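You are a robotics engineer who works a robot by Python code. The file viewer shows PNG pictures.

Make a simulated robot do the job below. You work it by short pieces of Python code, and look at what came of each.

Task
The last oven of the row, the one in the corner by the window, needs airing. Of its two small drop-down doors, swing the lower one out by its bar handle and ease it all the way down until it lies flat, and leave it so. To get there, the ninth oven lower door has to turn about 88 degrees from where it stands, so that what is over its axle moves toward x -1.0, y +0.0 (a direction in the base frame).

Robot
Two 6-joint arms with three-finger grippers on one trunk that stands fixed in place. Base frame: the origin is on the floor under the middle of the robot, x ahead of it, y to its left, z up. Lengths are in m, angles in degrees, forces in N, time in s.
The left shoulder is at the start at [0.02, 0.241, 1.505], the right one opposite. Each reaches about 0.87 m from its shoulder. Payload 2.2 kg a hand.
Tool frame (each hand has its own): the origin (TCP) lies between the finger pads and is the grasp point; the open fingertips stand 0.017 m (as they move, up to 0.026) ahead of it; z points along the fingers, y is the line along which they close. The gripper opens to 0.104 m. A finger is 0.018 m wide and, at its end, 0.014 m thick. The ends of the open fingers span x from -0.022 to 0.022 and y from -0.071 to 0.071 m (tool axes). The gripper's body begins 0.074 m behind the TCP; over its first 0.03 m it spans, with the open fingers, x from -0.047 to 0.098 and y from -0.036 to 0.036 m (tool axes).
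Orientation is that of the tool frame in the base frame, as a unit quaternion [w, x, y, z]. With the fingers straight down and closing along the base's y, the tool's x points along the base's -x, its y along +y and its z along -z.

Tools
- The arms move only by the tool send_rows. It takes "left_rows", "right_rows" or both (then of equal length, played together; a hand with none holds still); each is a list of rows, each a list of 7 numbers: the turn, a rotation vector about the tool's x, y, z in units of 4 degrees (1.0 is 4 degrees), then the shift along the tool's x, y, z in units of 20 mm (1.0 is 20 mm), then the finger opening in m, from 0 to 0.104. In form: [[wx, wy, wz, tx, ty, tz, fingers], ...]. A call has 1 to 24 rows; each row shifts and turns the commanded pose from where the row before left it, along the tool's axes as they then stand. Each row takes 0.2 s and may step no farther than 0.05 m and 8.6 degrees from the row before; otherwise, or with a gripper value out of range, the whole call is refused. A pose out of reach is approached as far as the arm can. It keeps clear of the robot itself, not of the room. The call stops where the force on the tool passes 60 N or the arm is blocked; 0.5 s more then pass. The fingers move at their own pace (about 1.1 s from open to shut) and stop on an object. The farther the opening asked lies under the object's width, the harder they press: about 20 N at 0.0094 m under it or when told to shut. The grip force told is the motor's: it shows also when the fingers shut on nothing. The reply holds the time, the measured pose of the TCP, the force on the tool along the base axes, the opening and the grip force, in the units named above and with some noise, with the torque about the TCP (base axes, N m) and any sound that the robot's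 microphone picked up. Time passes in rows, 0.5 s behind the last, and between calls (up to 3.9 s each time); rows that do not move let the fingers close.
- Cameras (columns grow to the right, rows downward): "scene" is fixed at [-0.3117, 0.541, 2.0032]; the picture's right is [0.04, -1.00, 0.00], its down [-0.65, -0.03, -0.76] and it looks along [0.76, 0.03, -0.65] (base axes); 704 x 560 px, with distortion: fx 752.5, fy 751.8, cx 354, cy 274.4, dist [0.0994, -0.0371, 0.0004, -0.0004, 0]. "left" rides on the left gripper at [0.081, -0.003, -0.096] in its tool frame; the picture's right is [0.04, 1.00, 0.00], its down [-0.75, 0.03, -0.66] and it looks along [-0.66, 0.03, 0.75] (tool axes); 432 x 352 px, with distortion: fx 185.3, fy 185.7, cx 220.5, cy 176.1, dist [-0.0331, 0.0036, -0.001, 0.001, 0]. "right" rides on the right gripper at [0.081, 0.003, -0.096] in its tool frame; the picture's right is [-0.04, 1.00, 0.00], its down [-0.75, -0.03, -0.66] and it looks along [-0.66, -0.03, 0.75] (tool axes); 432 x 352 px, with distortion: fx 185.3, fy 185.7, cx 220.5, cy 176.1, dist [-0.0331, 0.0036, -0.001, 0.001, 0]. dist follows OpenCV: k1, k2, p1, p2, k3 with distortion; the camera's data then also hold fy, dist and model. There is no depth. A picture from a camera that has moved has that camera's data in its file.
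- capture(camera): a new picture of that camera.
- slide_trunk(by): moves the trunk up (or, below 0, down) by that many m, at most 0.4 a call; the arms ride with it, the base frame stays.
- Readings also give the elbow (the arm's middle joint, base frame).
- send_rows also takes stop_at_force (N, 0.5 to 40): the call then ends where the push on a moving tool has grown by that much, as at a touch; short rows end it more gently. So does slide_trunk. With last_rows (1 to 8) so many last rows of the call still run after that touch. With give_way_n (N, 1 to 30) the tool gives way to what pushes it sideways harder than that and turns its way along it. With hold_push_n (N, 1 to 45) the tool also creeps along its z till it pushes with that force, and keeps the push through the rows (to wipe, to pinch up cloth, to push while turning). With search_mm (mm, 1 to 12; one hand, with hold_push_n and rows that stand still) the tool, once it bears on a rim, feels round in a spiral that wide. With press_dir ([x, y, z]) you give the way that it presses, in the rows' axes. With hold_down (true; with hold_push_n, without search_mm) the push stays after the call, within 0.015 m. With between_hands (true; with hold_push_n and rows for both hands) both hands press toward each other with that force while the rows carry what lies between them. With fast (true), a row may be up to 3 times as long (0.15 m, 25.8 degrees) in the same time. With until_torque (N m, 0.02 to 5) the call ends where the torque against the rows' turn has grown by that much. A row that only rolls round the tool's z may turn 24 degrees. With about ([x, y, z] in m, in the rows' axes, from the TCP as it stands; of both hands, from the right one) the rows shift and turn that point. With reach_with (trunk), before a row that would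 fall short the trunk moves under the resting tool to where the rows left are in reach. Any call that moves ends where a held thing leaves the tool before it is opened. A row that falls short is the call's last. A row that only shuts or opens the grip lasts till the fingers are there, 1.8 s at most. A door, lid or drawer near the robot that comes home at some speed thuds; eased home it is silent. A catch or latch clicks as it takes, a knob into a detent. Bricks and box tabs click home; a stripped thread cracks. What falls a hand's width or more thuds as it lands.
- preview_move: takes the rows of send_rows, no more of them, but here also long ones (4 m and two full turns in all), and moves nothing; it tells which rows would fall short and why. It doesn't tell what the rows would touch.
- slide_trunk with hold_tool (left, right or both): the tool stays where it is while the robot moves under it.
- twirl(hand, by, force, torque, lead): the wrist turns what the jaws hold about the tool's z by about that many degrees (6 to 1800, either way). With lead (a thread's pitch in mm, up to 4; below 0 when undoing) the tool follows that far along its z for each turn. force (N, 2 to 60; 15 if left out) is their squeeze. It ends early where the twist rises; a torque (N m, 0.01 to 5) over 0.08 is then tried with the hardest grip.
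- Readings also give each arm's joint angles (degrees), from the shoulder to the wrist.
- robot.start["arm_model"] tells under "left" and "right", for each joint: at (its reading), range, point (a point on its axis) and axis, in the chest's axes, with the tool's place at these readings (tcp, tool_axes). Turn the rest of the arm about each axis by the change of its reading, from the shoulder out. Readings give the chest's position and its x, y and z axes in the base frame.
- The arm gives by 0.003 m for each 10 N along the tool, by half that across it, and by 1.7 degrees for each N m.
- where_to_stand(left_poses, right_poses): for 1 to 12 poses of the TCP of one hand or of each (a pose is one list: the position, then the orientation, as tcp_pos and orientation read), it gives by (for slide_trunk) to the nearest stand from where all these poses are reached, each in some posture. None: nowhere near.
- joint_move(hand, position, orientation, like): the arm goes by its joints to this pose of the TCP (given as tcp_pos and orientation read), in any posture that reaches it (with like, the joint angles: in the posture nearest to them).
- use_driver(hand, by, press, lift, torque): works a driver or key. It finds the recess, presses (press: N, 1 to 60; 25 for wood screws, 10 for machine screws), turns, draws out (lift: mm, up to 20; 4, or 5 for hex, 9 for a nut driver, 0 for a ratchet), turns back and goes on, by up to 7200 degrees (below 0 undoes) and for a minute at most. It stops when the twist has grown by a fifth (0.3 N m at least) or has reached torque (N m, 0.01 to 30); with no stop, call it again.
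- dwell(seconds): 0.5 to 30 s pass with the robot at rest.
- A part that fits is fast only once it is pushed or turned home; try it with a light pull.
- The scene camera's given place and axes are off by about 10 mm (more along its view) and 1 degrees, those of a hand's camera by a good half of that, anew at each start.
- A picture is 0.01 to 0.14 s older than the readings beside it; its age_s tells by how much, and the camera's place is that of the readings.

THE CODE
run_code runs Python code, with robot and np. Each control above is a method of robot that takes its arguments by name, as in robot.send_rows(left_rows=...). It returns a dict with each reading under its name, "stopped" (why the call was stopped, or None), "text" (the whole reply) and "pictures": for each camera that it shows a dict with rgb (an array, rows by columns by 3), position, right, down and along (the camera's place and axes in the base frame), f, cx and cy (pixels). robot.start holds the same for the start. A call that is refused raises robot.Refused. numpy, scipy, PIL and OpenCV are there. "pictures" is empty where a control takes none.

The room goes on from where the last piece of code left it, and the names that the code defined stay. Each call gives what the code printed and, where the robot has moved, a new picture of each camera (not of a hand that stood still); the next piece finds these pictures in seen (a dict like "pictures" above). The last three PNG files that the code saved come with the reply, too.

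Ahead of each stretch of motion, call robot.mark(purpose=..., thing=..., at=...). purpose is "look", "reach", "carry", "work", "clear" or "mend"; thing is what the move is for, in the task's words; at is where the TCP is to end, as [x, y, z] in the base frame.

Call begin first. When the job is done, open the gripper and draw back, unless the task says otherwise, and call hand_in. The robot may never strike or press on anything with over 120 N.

Request:
begin()

```text
The code runs in /workdir/runs/start0.
t: 0.0
left_tcp_pos: [0.3949, 0.4889, 1.5968]
left_orientation: [0.001, 0.0, 1.0, 0.0]
left_ft_force: [0.2, -0.5, 1.0]
left_wrist_torque: [-0.01, -0.01, -0.01]
left_width: 0.1039
left_finger_force: 0.0
left_joint angles: [-6.3, 144.1, 0.0, 80.9, 144.3, -91.0, -5.3]
left_elbow: [0.0809, 0.4406, 1.7791]
right_tcp_pos: [0.5161, -0.242, 1.1155]
right_orientation: [0.001, -0.001, 1.0, 0.0]
right_ft_force: [-0.3, -0.3, -0.3]
right_wrist_torque: [-0.02, -0.01, 0.01]
right_width: 0.1037
right_finger_force: 0.0
right_joint angles: [29.5, 0.0, 0.0, 85.8, 0.0, -115.2, 0.0]
right_elbow: [0.214, -0.2423, 1.2233]
trunk travel left (down, up): [-0.697, 0.045]
chest position: [0.0006, -0.0, 1.5035]
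chest axes: [[1.0, 0.0, -0.0009], [0.0, 1.0, -0.0001], [0.0009, 0.0001, 1.0]]
at 0 s; pictures: scene, right, left
```

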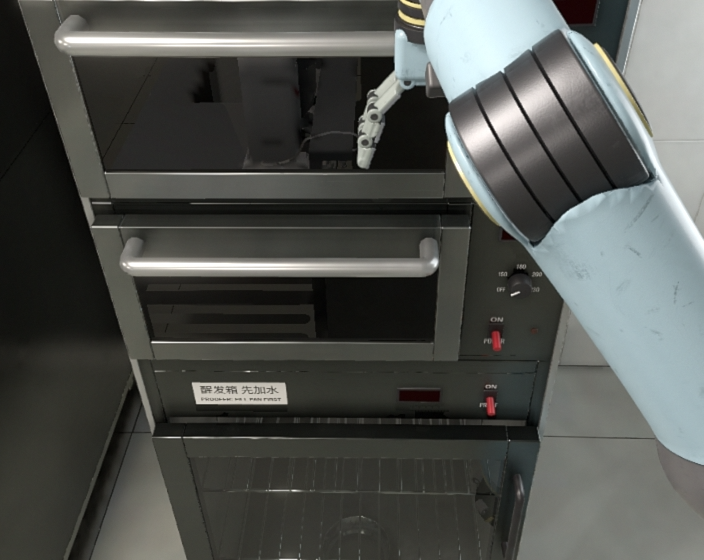

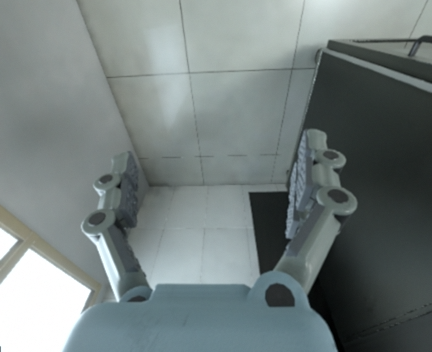

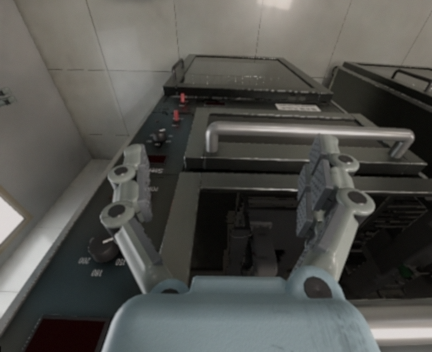

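```python
import cv2, json
from PIL import Image
S=robot.start
print(S.keys())
for k,p in S['pictures'].items():
    print(k,{a:(b if a!='rgb' else b.shape) for a,b in p.items()})
print(S['arm_model'])
for k in ['scene','left']:
    im=S['pictures'][k]['rgb']
    s=2 if k=='scene' else 3
    Image.fromarray(cv2.resize(np.asarray(im,dtype=np.uint8),None,fx=s,fy=s,interpolation=cv2.INTER_CUBIC)).save(k+'0.png')
```

```text
dict_keys(['stopped', 'text', 't', 'left_tcp_pos', 'left_orientation', 'left_ft_force', 'left_wrist_torque', 'left_width', 'left_finger_force', 'left_joint angles', 'left_elbow', 'right_tcp_pos', 'right_orientation', 'right_ft_force', 'right_wrist_torque', 'right_width', 'right_finger_force', 'right_joint angles', 'right_elbow', 'trunk travel left (down, up)', 'chest position', 'chest axes', 'pictures', 'arm_model'])
scene {'position': array([-0.3117,  0.541 ,  2.0032]), 'right': array([ 0.0395, -0.9992,  0.    ]), 'down': array([-0.6462, -0.0255, -0.7627]), 'along': array([ 0.7621,  0.0301, -0.6467]), 'f': 752.5, 'cx': 354.0, 'cy': 274.4, 'fy': 751.8, 'dist': array([ 0.0994, -0.0371,  0.0004, -0.0004,  0.    ]), 'model': 'radial', 'age_s': 0.132, 'rgb': (560, 704, 3)}
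right {'position': array([ 0.4329, -0.2377,  1.212 ]), 'right': array([ 0.0389,  0.9992, -0.0017]), 'down': array([ 0.7541, -0.0282,  0.6562]), 'along': array([ 0.6556, -0.0268, -0.7546]), 'f': 185.3, 'cx': 220.5, 'cy': 176.1, 'fy': 185.7, 'dist': array([-0.0331,  0.0036, -0.001 ,  0.001 ,  0.    ]), 'model': 'radial', 'age_s': 0.11, 'rgb': (352, 432, 3)}
left {'position': array([0.3129, 0.4868, 1.6928]), 'right': array([-3.890e-02,  9.992e-01,  9.000e-04]), 'down': array([0.7523, 0.0288, 0.6582]), 'along': array([ 0.6577,  0.0264, -0.7529]), 'f': 185.3, 'cx': 220.5, 'cy': 176.1, 'fy': 185.7, 'dist': array([-0.0331,  0.0036, -0.001 ,  0.001 ,  0.    ]), 'model': 'radial', 'age_s': 0.104, 'rgb': (352, 432, 3)}
{'left': {'at': [-6.28, 144.12, 0.0, 80.93, 144.34, -90.96, -5.32], 'range': [[-66.0, 170.0], [-23.0, 147.0], [0.0, 0.0], [2.0, 144.0], [-164.0, 164.0], [-115.0, 115.0], [-172.0, 172.0]], 'point': [[0.0195, 0.17, 0.0003], [0.0195, 0.241, 0.0003], [0.0286, 0.3013, 0.0832], [0.08, 0.4421, 0.2734], [0.1789, 0.469, 0.3001], [0.3933, 0.4889, 0.3042], [0.3934, 0.489, 0.2492]], 'axis': [[0.0, -1.0, -0.0001], [0.994, 0.0, -0.109], [0.0, 0.0, 0.0], [-0.0639, 0.8103, -0.5825], [-0.9955, -0.0923, -0.0192], [0.0924, -0.9957, -0.0004], [-0.0024, -0.0006, 1.0]], 'slides': [False, False, False, False, False, False, False], 'tcp': [0.3938, 0.4891, 0.0921], 'tool_axes': [[-1.0, 0.0003, -0.0024], [0.0003, 1.0, 0.0006], [0.0024, 0.0006, -1.0]]}, 'right': {'at': [29.49, 0.0, 0.0, 85.78, 0.0, -115.16, 0.0], 'range': [[-66.0, 170.0], [-23.0, 147.0], [0.0, 0.0], [2.0, 144.0], [-164.0, 164.0], [-115.0, 115.0], [-172.0, 172.0]], 'point': [[0.0195, -0.1704, 0.0002], [0.0195, -0.2414, 0.0002], [0.0702, -0.2414, -0.0894], [0.215, -0.2414, -0.2835], [0.3197, -0.2414, -0.2677], [0.5144, -0.2414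, -0.1756], [0.5146, -0.2414, -0.2306]], 'axis': [[0.0, -1.0, -0.0001], [-0.8703, 0.0001, -0.4926], [0.0, 0.0, 0.0], [0.0, -1.0, -0.0001], [0.9042, -0.0001, 0.4272], [0.0, -1.0, -0.0001], [0.0022, 0.0001, -1.0]], 'slides': [False, False, False, False, False, False, False], 'tcp': [0.5149, -0.2414, -0.3878], 'tool_axes': [[-1.0, 0.0, -0.0022], [0.0, 1.0, 0.0001], [0.0022, 0.0001, -1.0]]}}
at 0 s; pictures: scene0.png, left0.png
```

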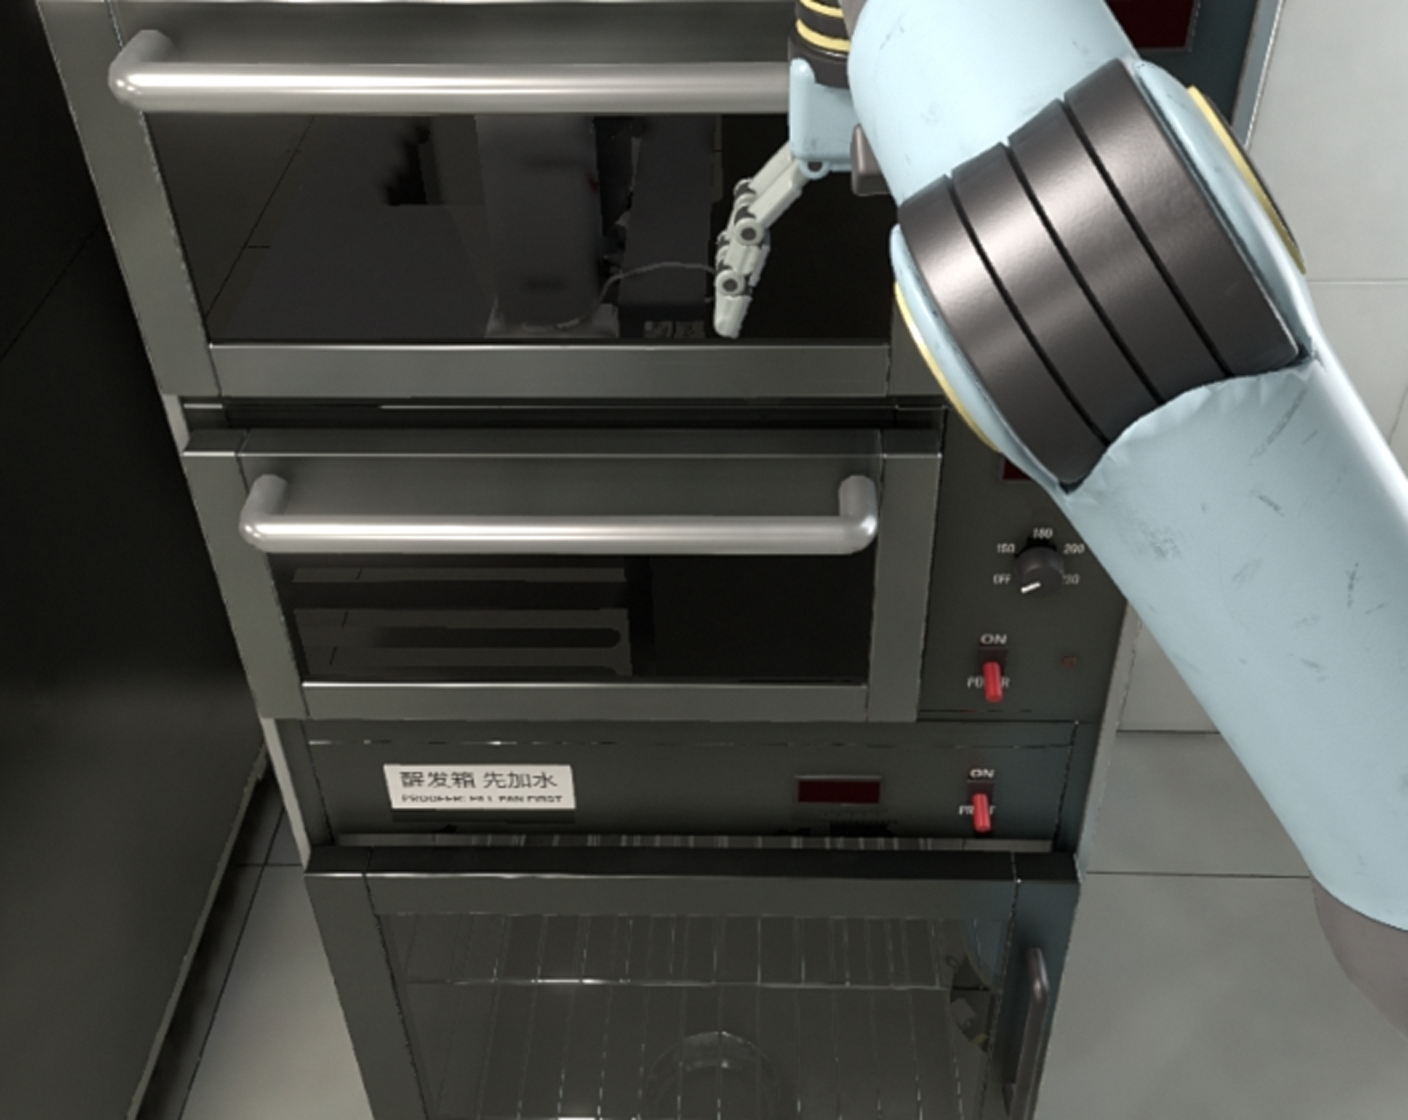

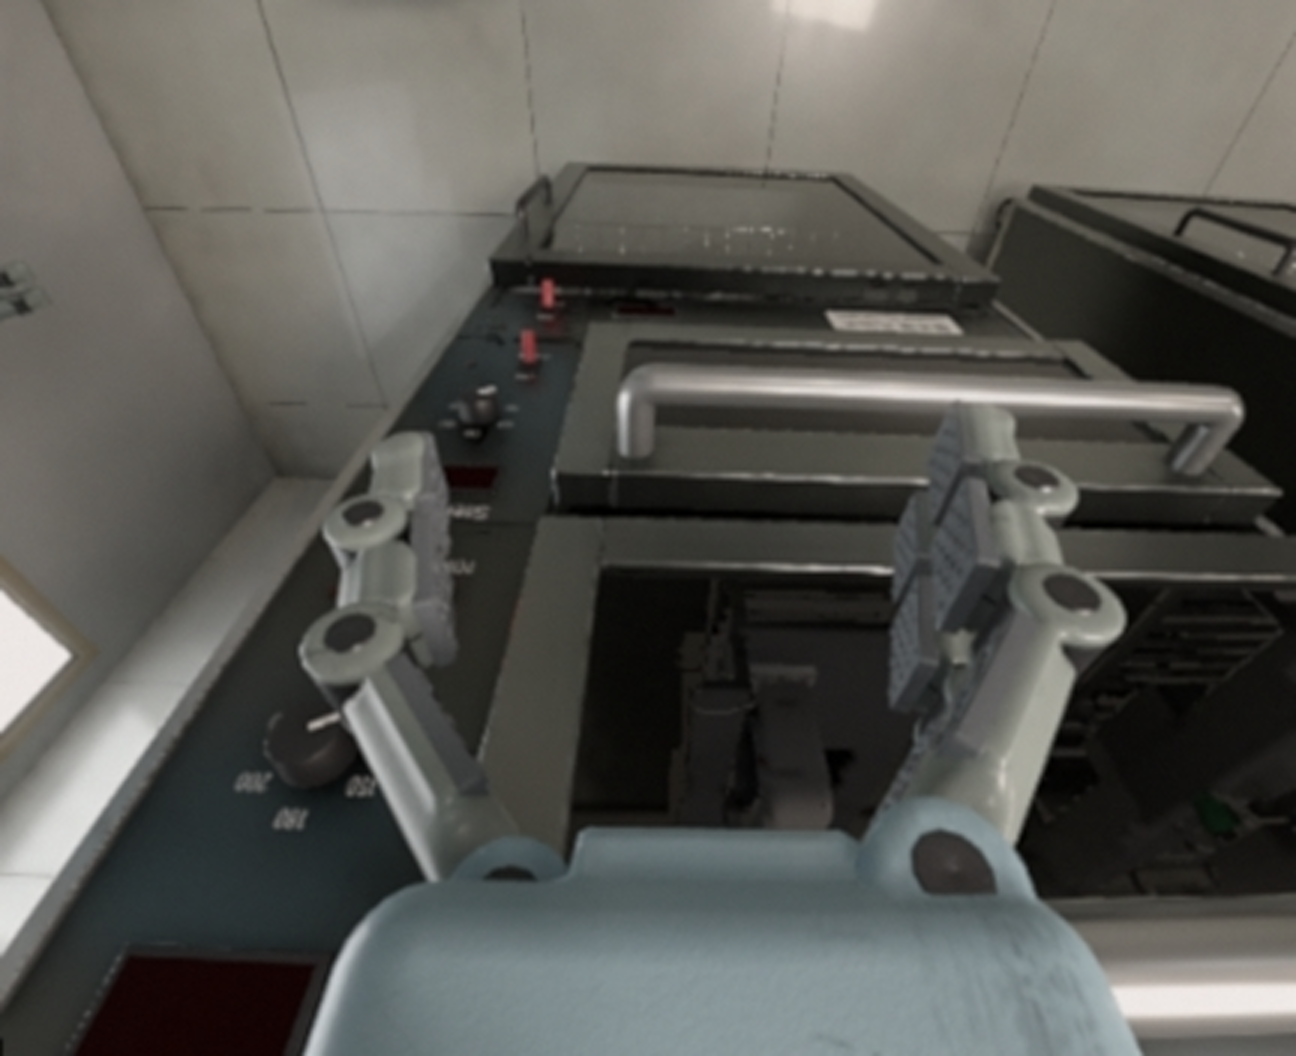

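```python
def ray(p,uv):
    K=np.array([[p['f'],0,p['cx']],[0,p['fy'],p['cy']],[0,0,1]])
    n=cv2.undistortPoints(np.array([[uv]],float),K,np.array(p['dist']))[0,0]
    d=n[0]*p['right']+n[1]*p['down']+p['along']
    return np.array(p['position']),d/np.linalg.norm(d)
def proj(p,X):
    K=np.array([[p['f'],0,p['cx']],[0,p['fy'],p['cy']],[0,0,1]])
    X=np.atleast_2d(X)-p['position']
    c=np.stack([X@p['right'],X@p['down'],X@p['along']],1)
    return cv2.projectPoints(c,np.zeros(3),np.zeros(3),K,np.array(p['dist']))[0][:,0]
def tri(rs):
    A=np.zeros((3,3));b=np.zeros(3)
    for o,d in rs:
        M=np.eye(3)-np.outer(d,d);A+=M;b+=M@o
    X=np.linalg.solve(A,b)
    return X,[np.linalg.norm(np.cross(X-o,d)) for o,d in rs]
sc=S['pictures']['scene'];lf=S['pictures']['left']
def un(uv,s): return ((uv[0]+.5)/s-.5,(uv[1]+.5)/s-.5)
pts={'TR':((940,455),(555,472)),'TL':((183,453),(1278,491)),'BR':((917,720),(590,323)),'BL':((260,717),(1085,341)),
'hbR':((857,490),(635,452)),'hbL':((268,490),(1188,468)),'hcR':((857,533),(638,385)),'hcL':((262,531),(1226,405)),'sw1':((993,697),(528,333)),'sw2':((982,828),(547,282)),
'labTL':((385,765),(962,334)),'labTR':((572,765),(835,330)),'labBR':((575,808),(826,311)),'labBL':((392,808),(945,315)),
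'prR':((1079,880),(490,260)),'prL':((305,873),(998,281)),'upwinBR':((888,345),(601,566)),'winBR':((866,684),(630,341))}
for k,(a,b) in pts.items():
    X,e=tri([ray(sc,un(a,2)),ray(lf,un(b,3))]);print(k,X.round(4),np.round(e,4))
caps=[robot.capture(camera='scene')['pictures']['scene']['rgb'] for i in range(4)]
im=np.mean(caps,0)
im2=(255*(im/255)**0.6).astype(np.uint8)
Image.fromarray(cv2.resize(im2[180:450,60:330],None,fx=5,fy=5,interpolation=cv2.INTER_CUBIC)).save('a.png')
Image.fromarray(cv2.resize(im2[180:450,330:600],None,fx=5,fy=5,interpolation=cv2.INTER_CUBIC)).save('b.png')
caps=[robot.capture(camera='left')['pictures']['left']['rgb'] for i in range(4)]
im=np.mean(caps,0)
im2=(255*(im/255)**0.6).astype(np.uint8)
Image.fromarray(cv2.resize(im2[70:200,150:432],None,fx=5,fy=5,interpolation=cv2.INTER_CUBIC)).save('c.png')
```

```text
TR [0.5475 0.4153 1.366 ] [0.0036 0.0036]
TL [0.5294 0.943  1.374 ] [0.0072 0.0072]
BR [0.5379 0.4122 1.1062] [0.0067 0.0067]
BL [0.5238 0.9416 1.1151] [0.0101 0.0101]
hbR [0.5486 0.4715 1.3334] [0.0038 0.0038]
hbL [0.5289 0.8909 1.3458] [0.0094 0.0094]
hcR [0.4884 0.4739 1.3428] [0.0034 0.0034]
hcL [0.4753 0.8797 1.3504] [0.0077 0.0077]
sw1 [0.542  0.352  1.1302] [0.0051 0.0051]
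sw2 [0.5405 0.3447 0.9705] [0.0069 0.0069]
labTL [0.5626 0.8633 1.0139] [0.009 0.009]
labTR [0.5658 0.7023 1.0144] [0.0092 0.0092]
labBR [0.5618 0.7022 0.9616] [0.009 0.009]
labBL [0.5604 0.8637 0.9578] [0.0079 0.0079]
prR [0.5342 0.257  0.9107] [0.0101 0.0101]
prL [0.5264 0.942  0.9099] [0.0104 0.0104]
upwinBR [0.5532 0.4568 1.4531] [0.0022 0.0022]
winBR [0.5392 0.4562 1.1453] [0.0071 0.0071]
at 0 s; pictures: a.png, b.png, c.png
```

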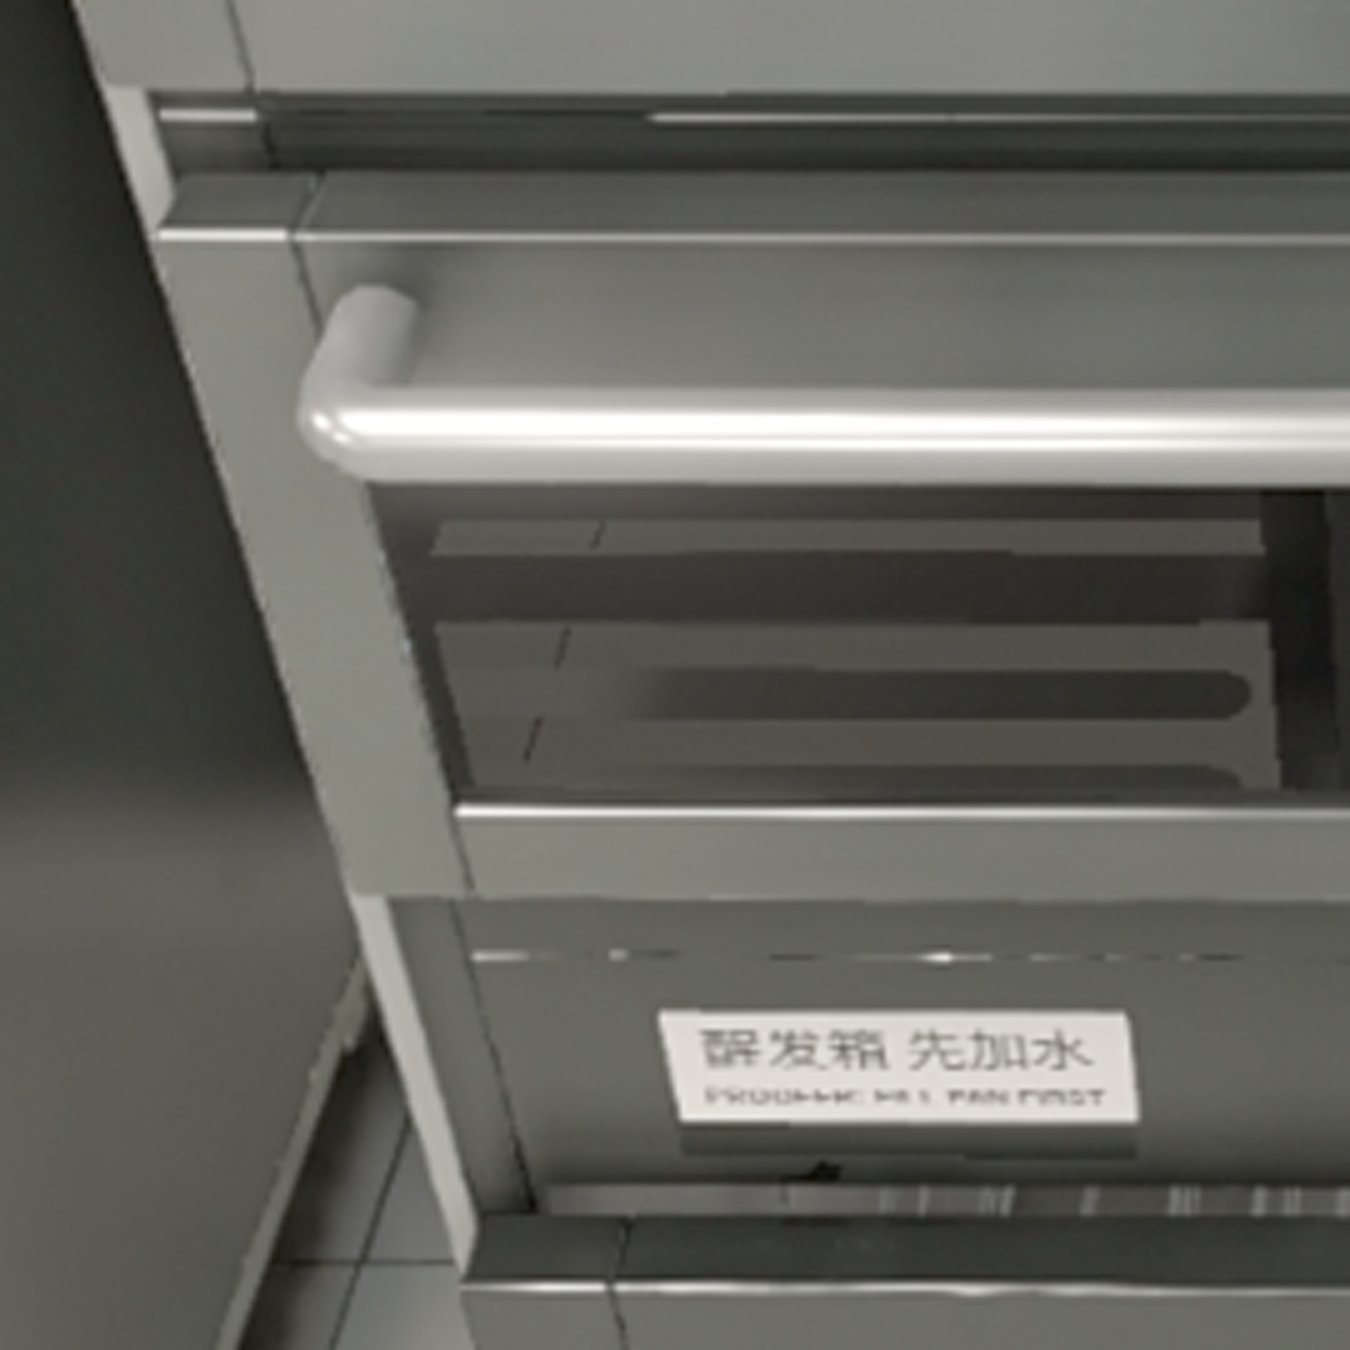

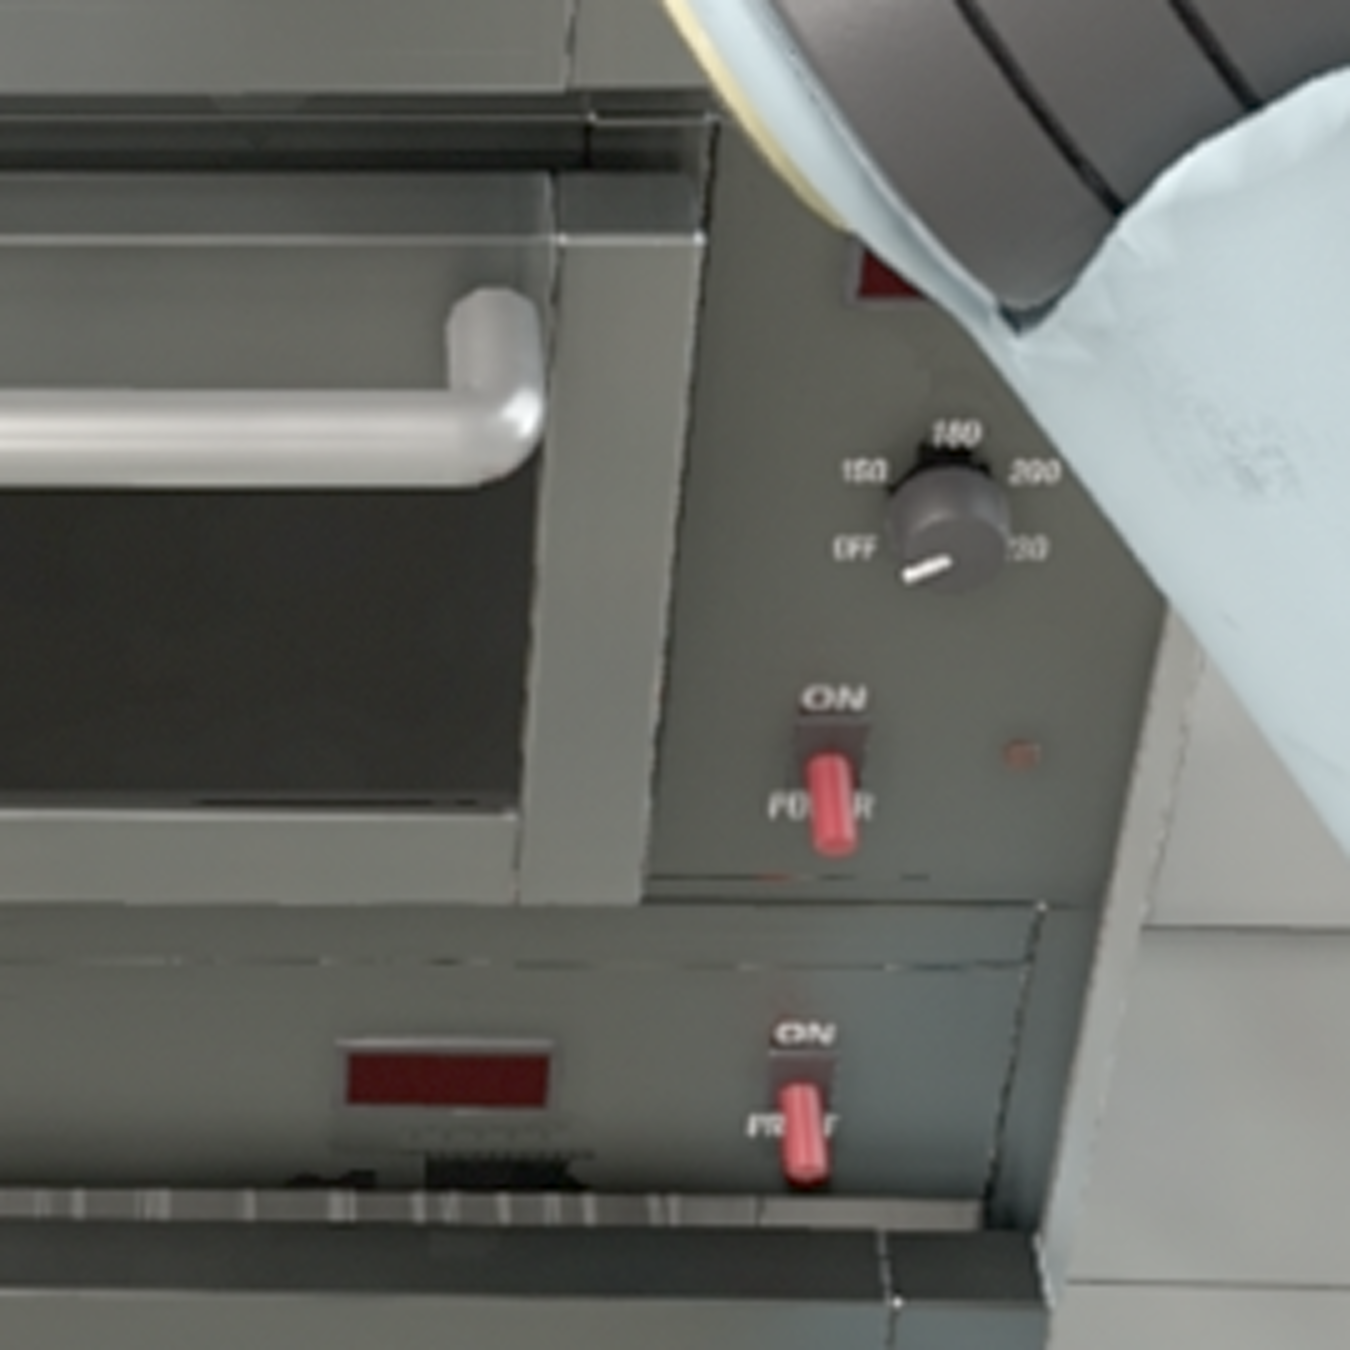

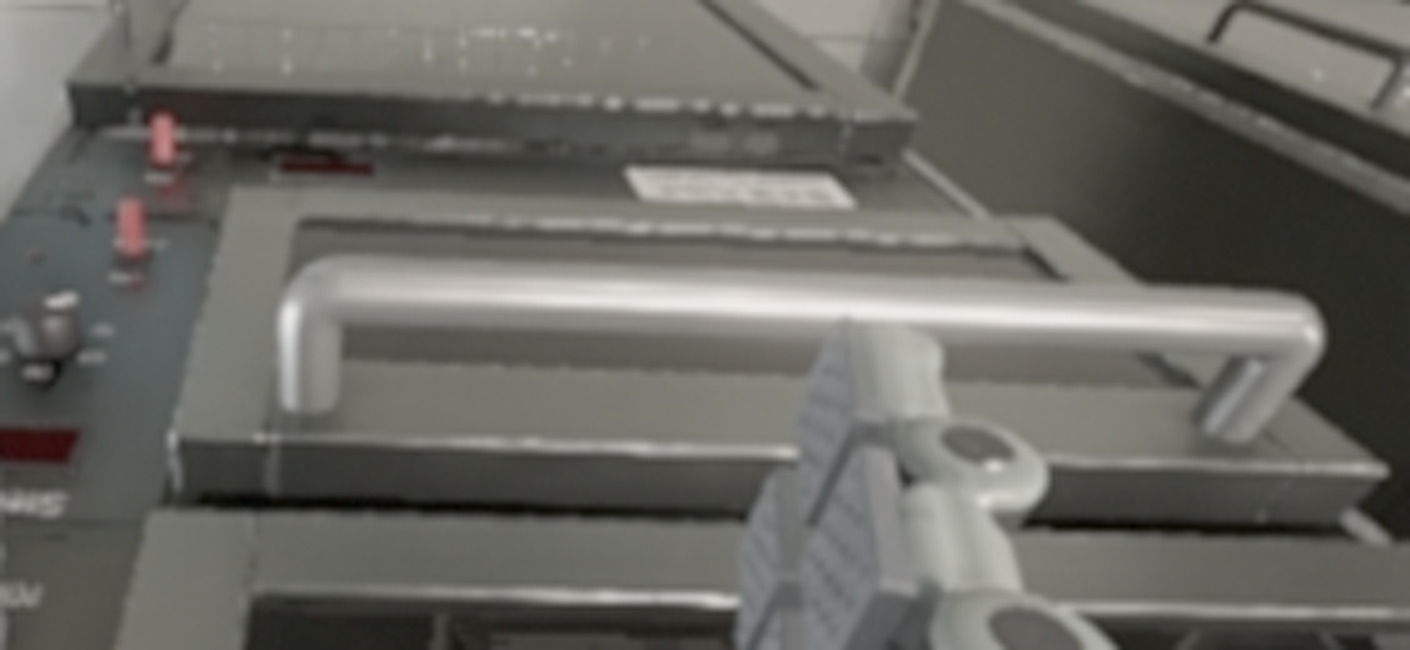

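```python
from scipy.optimize import least_squares
from scipy.spatial.transform import Rotation as Rot
def A(u,v): return np.array(un((u,v),5))+[60,180]
def B(u,v): return np.array(un((u,v),5))+[330,180]
def C(u,v): return np.array(un((u,v),5))+[150,70]
def adj(p,d):
    q=dict(p);R=Rot.from_rotvec(d[3:]).as_matrix()
    q['position']=p['position']+d[:3]
    for k in ['right','down','along']: q[k]=R@p[k]
    return q
names=['yaw','xf','yR','yL','zT','zB','th','st','xl','lyL','lyR','lzT','lzB','xp','pyR','pyL','pz','wz','hx','hz','hr','sx','sy','s1z','s2z','uwz']
x0=[0,.54,.415,.943,1.37,1.11,.035,.04,.565,.863,.70,1.014,.96,.53,.257,.942,.91,1.145,.485,1.34,.014,.54,.35,1.13,.97,1.453]
def model(g):
    R=Rot.from_euler('z',g['yaw']).as_matrix();c=np.array([.54,.6,0])
    W=lambda *v:R@(np.array(v)-c)+c
    return W,R
def obs(g):
    W,R=model(g);G=type('G',(),g)
    return [(W(G.xf,G.yR,G.zT),B(702,238),C(174,437)),(W(G.xf,G.yL,G.zT),A(158,233),C(1386,470)),
    (W(G.xf,G.yR,G.zB),B(642,903),C(233,186)),(W(G.xf,G.yL,G.zB),A(354,893),C(1052,218)),
    (W(G.xf+G.th,G.yR,G.zT),B(700,173),C(178,497)),(W(G.xf+G.th,G.yL,G.zT),A(184,174),C(1340,511)),
    (W(G.xf,G.yR+G.st,G.zT),B(560,239),C(266,438)),(W(G.xf,G.yL-G.st,G.zT),A(298,235),None),
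    (W(G.xl,G.lyL,G.lzT),A(659,1011),C(856,207)),(W(G.xl,G.lyR,G.lzT),A(1127,1013),C(642,200)),(W(G.xl,G.lyR,G.lzB),A(1140,1121),C(624,168)),(W(G.xl,G.lyL,G.lzB),A(681,1121),C(828,176)),
    (W(G.xp,G.pyR,G.pz),B(1050,1303),C(67,84)),(W(G.xp,G.pyL,G.pz),A(463,1279),C(916,119)),
    (W(G.xf,G.yR+G.st,G.wz),B(519,816),C(299,220)),(W(G.xf,G.yL-G.st,G.wz),A(456,808),C(1022,250)),
    (W(G.sx,G.sy,G.s1z),B(836,840),C(130,205)),(W(G.sx,G.sy,G.s2z),B(806,1167),C(163,119)),
    (W(G.xf,G.yR+G.st,G.uwz),np.array(un((888,347),2)),C(252,594)),(W(G.xf,G.yL-G.st,G.uwz),np.array(un((210,346),2)),None)]
bar_s=[(A(700,388),1),(A(700,485),-1),(B(200,391),1),(B(200,488),-1)]
bar_l=[(C(500,260),-1),(C(500,321),1),(C(1100,287),-1),(C(1100,346),1)]
def barres(p,uv,sg,g):
    W,R=model(g);o,d=ray(p,uv);P=W(g['hx'],.6,g['hz']);n=np.cross(d,R[:,1]);n/=np.linalg.norm(n)
    return ((o-P)@n-sg*g['hr'])/np.linalg.norm(o-P)*p['f']
def res(x):
    s=adj(sc,x[:6]);l=adj(lf,x[6:12]);g=dict(zip(names,x[12:]))
    r=list(x[:3]/.01)+list(x[3:6]/np.radians(.8))+list(x[6:9]/.004)+list(x[9:12]/np.radians(.45))+[g['yaw']/.03]
    for X,a,b in obs(g):
        r+=list((proj(s,X)[0]-a)/.6)
        if b is not None:r+=list((proj(l,X)[0]-b)/.6)
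    r+=[barres(s,uv,sg,g)/.5 for uv,sg in bar_s]+[barres(l,uv,sg,g)/.5 for uv,sg in bar_l]
    return np.array(r)
o=least_squares(res,np.r_[np.zeros(12),x0],x_scale=.01)
sd=np.sqrt(np.diag(np.linalg.inv(o.jac.T@o.jac)))
print(o.cost,o.x[:12].round(4));print(o.fun.round(1))
for n,v,s in zip(names,o.x[12:],sd[12:]):print(n,round(v,4),round(s,4))
g=dict(zip(names,o.x[12:]));scA=adj(sc,o.x[:6]);lfA=adj(lf,o.x[6:12]);X0=o.x.copy()
# upper handle
for uv in [(200,43),(350,43)]:
    oo,d=ray(scA,uv);print('upper bar',oo+d*(g['hx']-oo[0])/d[0])
```

```text
34.81827348165896 [-0.0007 -0.0042 -0.0009  0.0233 -0.0095 -0.0019  0.0001  0.0006  0.0001
  0.0034 -0.0074 -0.0014]
[-0.1 -0.4 -0.1  1.7 -0.7 -0.1  0.   0.1  0.   0.4 -0.9 -0.2  0.1  0.8
 -0.2 -0.8  0.1 -1.3  0.1 -0.2 -0.3  0.1  0.1 -0.   1.2  0.6  0.  -0.5
  0.6 -1.4  1.4  0.1 -1.7  0.2 -0.1 -0.5  2.6 -1.  -0.5  1.4  0.6  0.5
 -0.4 -0.3  0.1  0.8  0.1  0.2  0.2  0.2 -0.4  0.1  0.6  0.4  0.7  0.8
 -0.3  0.2  0.8 -0.6 -0.1 -1.5  0.8  0.1  0.3  0.2 -0.4  0.6 -0.4 -1.4
 -1.   0.5 -0.4  0.7 -2.2  2.3  0.4 -0.9 -0.1 -2.4 -0.4  1.1  0.2  1.2
 -0.4  0.6 -1.  -0.6 -0.   0.7 -0.6  0.6 -0.6  0.  -1.9  1.8 -0.1]
yaw 0.0044 0.0065
xf 0.5394 0.0065
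yR 0.4215 0.0045
yL 0.9534 0.0083
zT 1.3805 0.0069
zB 1.1149 0.0108
th 0.0289 0.001
st 0.0407 0.0008
xl 0.5731 0.0078
lyL 0.8766 0.0076
lyR 0.7127 0.0056
lzT 1.0212 0.0129
lzB 0.9638 0.0138
xp 0.5375 0.0075
pyR 0.2684 0.0062
pyL 0.9551 0.0088
pz 0.9188 0.0147
wz 1.1545 0.0102
hx 0.4855 0.0059
hz 1.3515 0.0073
hr 0.0129 0.0004
sx 0.5384 0.0073
sy 0.3607 0.0051
s1z 1.1452 0.0108
s2z 0.9885 0.0134
uwz 1.4684 0.0058
upper bar [0.48546784 0.74359311 1.66806027]
upper bar [0.48546784 0.57894527 1.66787264]
at 0 s; pictures: none, as the robot has not moved
```

```python
AM=S['arm_model']['left']
q_at=np.array(AM['at']);PT=np.array(AM['point']);AX=np.array(AM['axis']);RG=np.array(AM['range'])
TA=np.array(AM['tool_axes']).T
J=[0,1,3,4,5,6]
def fk(q,chest=np.array([0.0006,0,1.5035])):
    R=np.eye(3);t=np.zeros(3);P=[]
    for i in range(7):
        P.append(R@PT[i]+t+chest)
        if i==2: continue
        Ri=Rot.from_rotvec(AX[i]/np.linalg.norm(AX[i])*np.radians(q[i]-q_at[i])).as_matrix()
        t=t+R@(PT[i]-Ri@PT[i]);R=R@Ri
    return R@np.array(AM['tcp'])+t+chest,R@TA,np.array(P)
def ik(p,R,q0,dz=0):
    ch=np.array([0.0006,0,1.5035+dz])
    def f(x):
        q=np.zeros(7);q[J]=x;pp,RR,_=fk(q,ch)
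        return np.r_[pp-p,0.2*Rot.from_matrix(RR@R.T).as_rotvec()]
    o=least_squares(f,np.clip(np.array(q0)[J],RG[J,0]+.01,RG[J,1]-.01),bounds=(RG[J,0],RG[J,1]),max_nfev=40)
    q=np.zeros(7);q[J]=o.x
    return q,np.linalg.norm(o.fun)
def Rtool(pitch,sx):
    a=np.radians(pitch);z=np.array([np.cos(a),0,-np.sin(a)]);x=np.array([0,sx,0.]);return np.stack([x,np.cross(z,x),z],1)
H=np.array([0.56,0,1.12]);bar=np.array([0.4855,0,1.3515])
def arc(th,y,pitch,sx):
    Ry=Rot.from_euler('y',-th,degrees=True).as_matrix()
    return H+Ry@(bar-H)+[0,y,0],Ry@Rtool(pitch,sx)
rng=np.random.default_rng(0)
def sols(p,R,dz):
    out=[]
    for q2,q1 in [(50,50),(130,-20)]:
        for q5,q6 in [(-120,60),(-120,-60),(0,60),(0,-60),(120,60),(120,-60)]:
            for q7 in (-90,90):
                q,e=ik(p,R,[q1,q2,0,80,q5,q6,q7],dz)
                if e<1e-3 and not any(np.abs(q-o).max()<2 for o in out): out.append(q)
    return out
import time;t0=time.time()
np.set_printoptions(suppress=True,linewidth=160)
for y in (0.56,0.62):
  for dz in (-0.15,-0.3):
    for pitch in (50,):
      for sx in (1,):
        for q in sols(*arc(0,y,pitch,sx),dz):
            qs=[q];es=[]
            for th in range(10,91,10):
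                qq,e=ik(*arc(th,y,pitch,sx),qs[-1],dz);qs.append(qq);es.append(e)
            print(y,dz,pitch,sx,qs[0].round(),qs[5].round(),qs[-1].round(),round(max(es),3))
print(time.time()-t0)
```

```text
0.56 -0.15 50 1 [  44.   71.    0.   96. -109.   96.   96.] [  -9.   89.    0.  141. -164.   86.  172.] [ -26.   43.    0.   73. -140.  -78.  102.] 0.256
0.56 -0.15 50 1 [ 44.  71.   0.  96.  71. -96. -84.] [-62.  90.   0. 106. -84. -88.  73.] [ -26.   43.    0.   73. -140.  -78.  102.] 0.158
0.56 -0.15 50 1 [  8. 109.   0.  96. -75.  56.  97.] [  -9.   89.    0.  141. -164.   86.  172.] [ -26.   43.    0.   73. -140.  -78.  102.] 0.256
0.56 -0.15 50 1 [  8. 109.   0.  96. 105. -56. -83.] [-62.  90.   0. 106. -84. -88.  73.] [ -26.   43.    0.   73. -140.  -78.  102.] 0.158
0.56 -0.3 50 1 [  1. 134.   0.  77. -40.  60.  79.] [  17.   90.    0.  144. -157.   93.  168.] [   0.   85.    0.  143. -164.   90.  172.] 0.287
0.56 -0.3 50 1 [   1.  134.    0.   77.  140.  -60. -101.] [ 17.  90.   0. 144.  24. -94. -13.] [ -63.   90.    0.  100.  -93. -106.   80.] 0.182
0.62 -0.15 50 1 [  46.   72.    0.   85. -109.   95.   86.] [-62.  90.   0.  80.  82.  87. -78.] [-20.  46.   0.  60.  39.  82. -69.] 0.154
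0.62 -0.15 50 1 [ 46.  72.   0.  85.  71. -95. -94.] [   2.   77.    0.   40.  164.  -84. -172.] [  23.   54.    0.    2.  164. -105. -172.] 0.217
0.62 -0.15 50 1 [  6. 108.   0.  85. -69.  57.  85.] [-62.  90.   0.  80.  82.  87. -78.] [-20.  46.   0.  60.  39.  82. -69.] 0.154
0.62 -0.15 50 1 [  6. 108.   0.  85. 111. -57. -95.] [   2.   77.    0.   40.  164.  -84. -172.] [  23.   54.    0.    2.  164. -105. -172.] 0.217
0.62 -0.3 50 1 [ -4. 131.   0.  65. -36.  64.  69.] [  9.  90.   0.  41. -11.  86.   7.] [-63.  90.   0.  89.  90. 106. -89.] 0.175
0.62 -0.3 50 1 [  -4.  131.    0.   65.  144.  -64. -111.] [  13.   89.    0.   41.  164.  -86. -170.] [  36.   62.    0.    2.  164. -113. -172.] 0.204
3.743278980255127
at 0 s; pictures: none, as the robot has not moved
```

```python
def Rtool(pitch,sx,yaw=0):
    a=np.radians(pitch);z=np.array([np.cos(a),0,-np.sin(a)]);x=np.array([0,sx,0.]);R=np.stack([x,np.cross(z,x),z],1)
    return R@Rot.from_euler('y',yaw*sx,degrees=True).as_matrix()
def arc(th,y,pitch,sx,yaw=0):
    Ry=Rot.from_euler('y',-th,degrees=True).as_matrix()
    return H+Ry@(bar-H)+[0,y,0],Ry@Rtool(pitch,sx,yaw)
t0=time.time()
for y in (0.54,0.61,0.68):
  for dz in (0.04,0,-0.06):
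    for pitch in (45,55,65):
      for yaw in (0,):
        q,e=ik(*arc(0,y,pitch,1,yaw),[40,50,0,90,70,-96,-84],dz)
        qs=[q];es=[e]
        for th in range(10,91,10):
            qq,e=ik(*arc(th,y,pitch,1,yaw),qs[-1],dz);qs.append(qq);es.append(e)
        print(y,dz,pitch,yaw,qs[0].round(),qs[4].round(),qs[-1].round(),(np.array(es)*1000).round())
print(time.time()-t0)
```

```text
0.54 0.04 45 0 [ -6.  90.   0. 105.  74. -45. -68.] [-66.  88.   0. 105. -85. -68.  73.] [   7.   24.    0.   11. -164. -104.  116.] [22. 70. 90. 68. 31.  0.  0.  0.  4. 49.]
0.54 0.04 55 0 [ -3.  90.   0. 104.  80. -53. -73.] [-66.  90.   0. 107. -79. -64.  70.] [   2.   25.    0.   18. -164.  -97.  115.] [ 1. 51. 91. 89. 55. 12.  0.  0.  0. 29.]
0.54 0.04 65 0 [ 22.  65.   0.  98.  65. -90. -83.] [-63.  90.   0. 110. -69. -57.  61.] [  -6.   27.    0.   32. -164.  -84.  112.] [  0.  29.  75. 101.  77.  36.   0.   0.   0.  15.]
0.54 0 45 0 [  1.  90.   0. 105.  77. -52. -71.] [-66.  90.   0. 107. -82. -74.  72.] [   8.   25.    0.   11. -164. -108.  117.] [ 23.  74. 107.  92.  57.  14.   0.   0.   0.  24.]
0.54 0 55 0 [  4.  90.   0. 103.  82. -60. -74.] [-64.  90.   0. 109. -76. -68.  66.] [   0.   27.    0.   24. -164.  -97.  115.] [  1.  53.  99. 111.  80.  38.   0.   0.   0.   6.]
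0.54 0 65 0 [ 29.  64.   0.  97.  65. -97. -83.] [-61.  90.   0. 115. -62. -62.  53.] [ -12.   30.    0.   44. -162.  -80.  112.] [  0.  30.  78. 115. 102.  62.  16.   0.   0.   0.]
0.54 -0.06 45 0 [ 12.  90.   0. 104.  81. -61. -73.] [-62.  90.   0. 110. -79. -79.  67.] [  -4.   29.    0.   38. -158.  -97.  113.] [ 18.  71. 118. 124.  93.  51.   5.   0.   0.   0.]
0.54 -0.06 55 0 [ 24.  77.   0. 102.  75. -82. -78.] [-60.  90.   0. 117. -68. -74.  56.] [ -16.   33.    0.   54. -155.  -82.  109.] [  0.  48.  98. 133. 116.  76.  30.   0.   0.   0.]
0.54 -0.06 65 0 [  41.   60.    0.   95.   61. -109.  -85.] [-47.  90.   0. 131. -34. -73.  24.] [ -25.   37.    0.   67. -150.  -69.  105.] [  0.  24.  75. 121. 134. 100.  54.   5.   0.   0.]
0.61 0.04 45 0 [ -6.  90.   0.  90.  91. -43. -91.] [ -19.   73.    0.   65.  164.  -44. -172.] [  14.   43.    0.    2.  164.  -90. -172.] [ 24.  73. 103. 124. 148. 171. 192. 210. 231. 256.]
0.61 0.04 55 0 [ -3.  90.   0.  91.  89. -53. -89.] [ -24.   77.    0.   70.  164.  -37. -172.] [  12.   44.    0.    5.  164.  -87. -172.] [  3.  53.  96. 114. 131. 151. 171. 193. 214. 237.]
0.61 0.04 65 0 [ 24.  68.   0.  85.  68. -87. -94.] [ -29.   80.    0.   72.  164.  -34. -172.] [  5.  32.   0.  11.  11.  91. -59.] [  0.  31.  78. 108. 118. 131.   0.   0.   0.  28.]
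0.61 0 45 0 [  2.  90.   0.  90.  91. -51. -90.] [ -14.   74.    0.   58.  164.  -56. -172.] [  16.   45.    0.    2.  164.  -94. -172.] [ 25.  77. 115. 135. 155. 175. 193. 207. 225. 249.]
0.61 0 55 0 [  4.  90.   0.  91.  90. -59. -89.] [ -19.   78.    0.   63.  164.  -51. -172.] [  15.   45.    0.    2.  164.  -93. -172.] [  2.  55. 103. 127. 142. 159. 176. 194. 210. 230.]
0.61 0 65 0 [ 31.  67.   0.  85.  66. -94. -95.] [ -24.   82.    0.   65.  164.  -48. -172.] [   1.   48.    0.   26.  164.  -75. -172.] [  0.  31.  81. 121. 132. 144. 157. 173. 192. 212.]
0.61 -0.06 45 0 [ 12.  90.   0.  90.  90. -61. -90.] [  -7.   77.    0.   52.  164.  -67. -172.] [  19.   48.    0.    2.  164. -100. -172.] [ 20.  74. 123. 146. 164. 181. 195. 204. 219. 239.]
0.61 -0.06 55 0 [ 24.  80.   0.  90.  80. -79. -90.] [ -13.   81.    0.   56.  164.  -64. -172.] [  17.   48.    0.    2.  164.  -98. -172.] [  0.  50. 102. 141. 155. 169. 182. 195. 206. 222.]
0.61 -0.06 65 0 [  44.   63.    0.   83.   61. -105.  -97.] [ -18.   85.    0.   58.  164.  -62. -172.] [  15.   49.    0.    4.  164.  -96. -172.] [  0.  25.  78. 126. 148. 158. 168. 180. 194. 207.]
0.68 0.04 45 0 [  -7.   90.    0.   77.  107.  -42. -111.] [ -12.   71.    0.   47.  163.  -58. -172.] [  15.   47.    0.    2.  164.  -83. -172.] [ 12.  54.  77. 100. 124. 148. 170. 192. 218. 248.]
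0.68 0.04 55 0 [  13.   78.    0.   76.   83.  -66. -105.] [ -18.   75.    0.   53.  163.  -52. -172.] [  13.   47.    0.    3.  164.  -81. -172.] [  0.  39.  72.  88. 108. 129. 152. 175. 199. 227.]
0.68 0.04 65 0 [  33.   65.    0.   69.   64.  -89. -109.] [ -24.   80.    0.   57.  164.  -47. -172.] [   3.   49.    0.   20.  164.  -69. -172.] [  0.  20.  61.  81.  93. 111. 131. 154. 179. 206.]
0.68 0 45 0 [   1.   90.    0.   77.  103.  -50. -109.] [  -8.   73.    0.   44.  164.  -65. -172.] [  16.   49.    0.    2.  164.  -87. -172.] [ 14.  59.  87. 106. 128. 148. 167. 186. 210. 239.]
0.68 0 55 0 [  20.   77.    0.   76.   82.  -72. -104.] [ -15.   77.    0.   49.  164.  -59. -172.] [  15.   49.    0.    2.  164.  -86. -172.] [  0.  41.  80.  98. 114. 133. 152. 171. 192. 218.]
0.68 0 65 0 [  40.   64.    0.   69.   61.  -95. -109.] [ -21.   82.    0.   52.  164.  -56. -172.] [   8.   50.    0.   13.  164.  -78. -172.] [  0.  20.  65.  93. 103. 117. 134. 154. 175. 199.]
0.68 -0.06 45 0 [  11.   90.    0.   77.   99.  -59. -106.] [  -3.   76.    0.   39.  164.  -73. -172.] [  18.   52.    0.    2.  164.  -92. -172.] [  9.  58.  96. 114. 131. 149. 163. 178. 200. 226.]
0.68 -0.06 55 0 [  36.   73.    0.   74.   73.  -86. -105.] [ -10.   81.    0.   44.  164.  -69. -172.] [  17.   52.    0.    2.  164.  -91. -172.] [  0.  38.  83. 109. 122. 137. 152. 167. 183. 206.]
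0.68 -0.06 65 0 [  53.   62.    0.   66.   54. -105. -112.] [ -16.   85.    0.   46.  164.  -67. -172.] [  15.   53.    0.    3.  164.  -90. -172.] [  0.  15.  63. 101. 115. 126. 139. 153. 170. 188.]
5.467524290084839
at 0 s; pictures: none, as the robot has not moved
```

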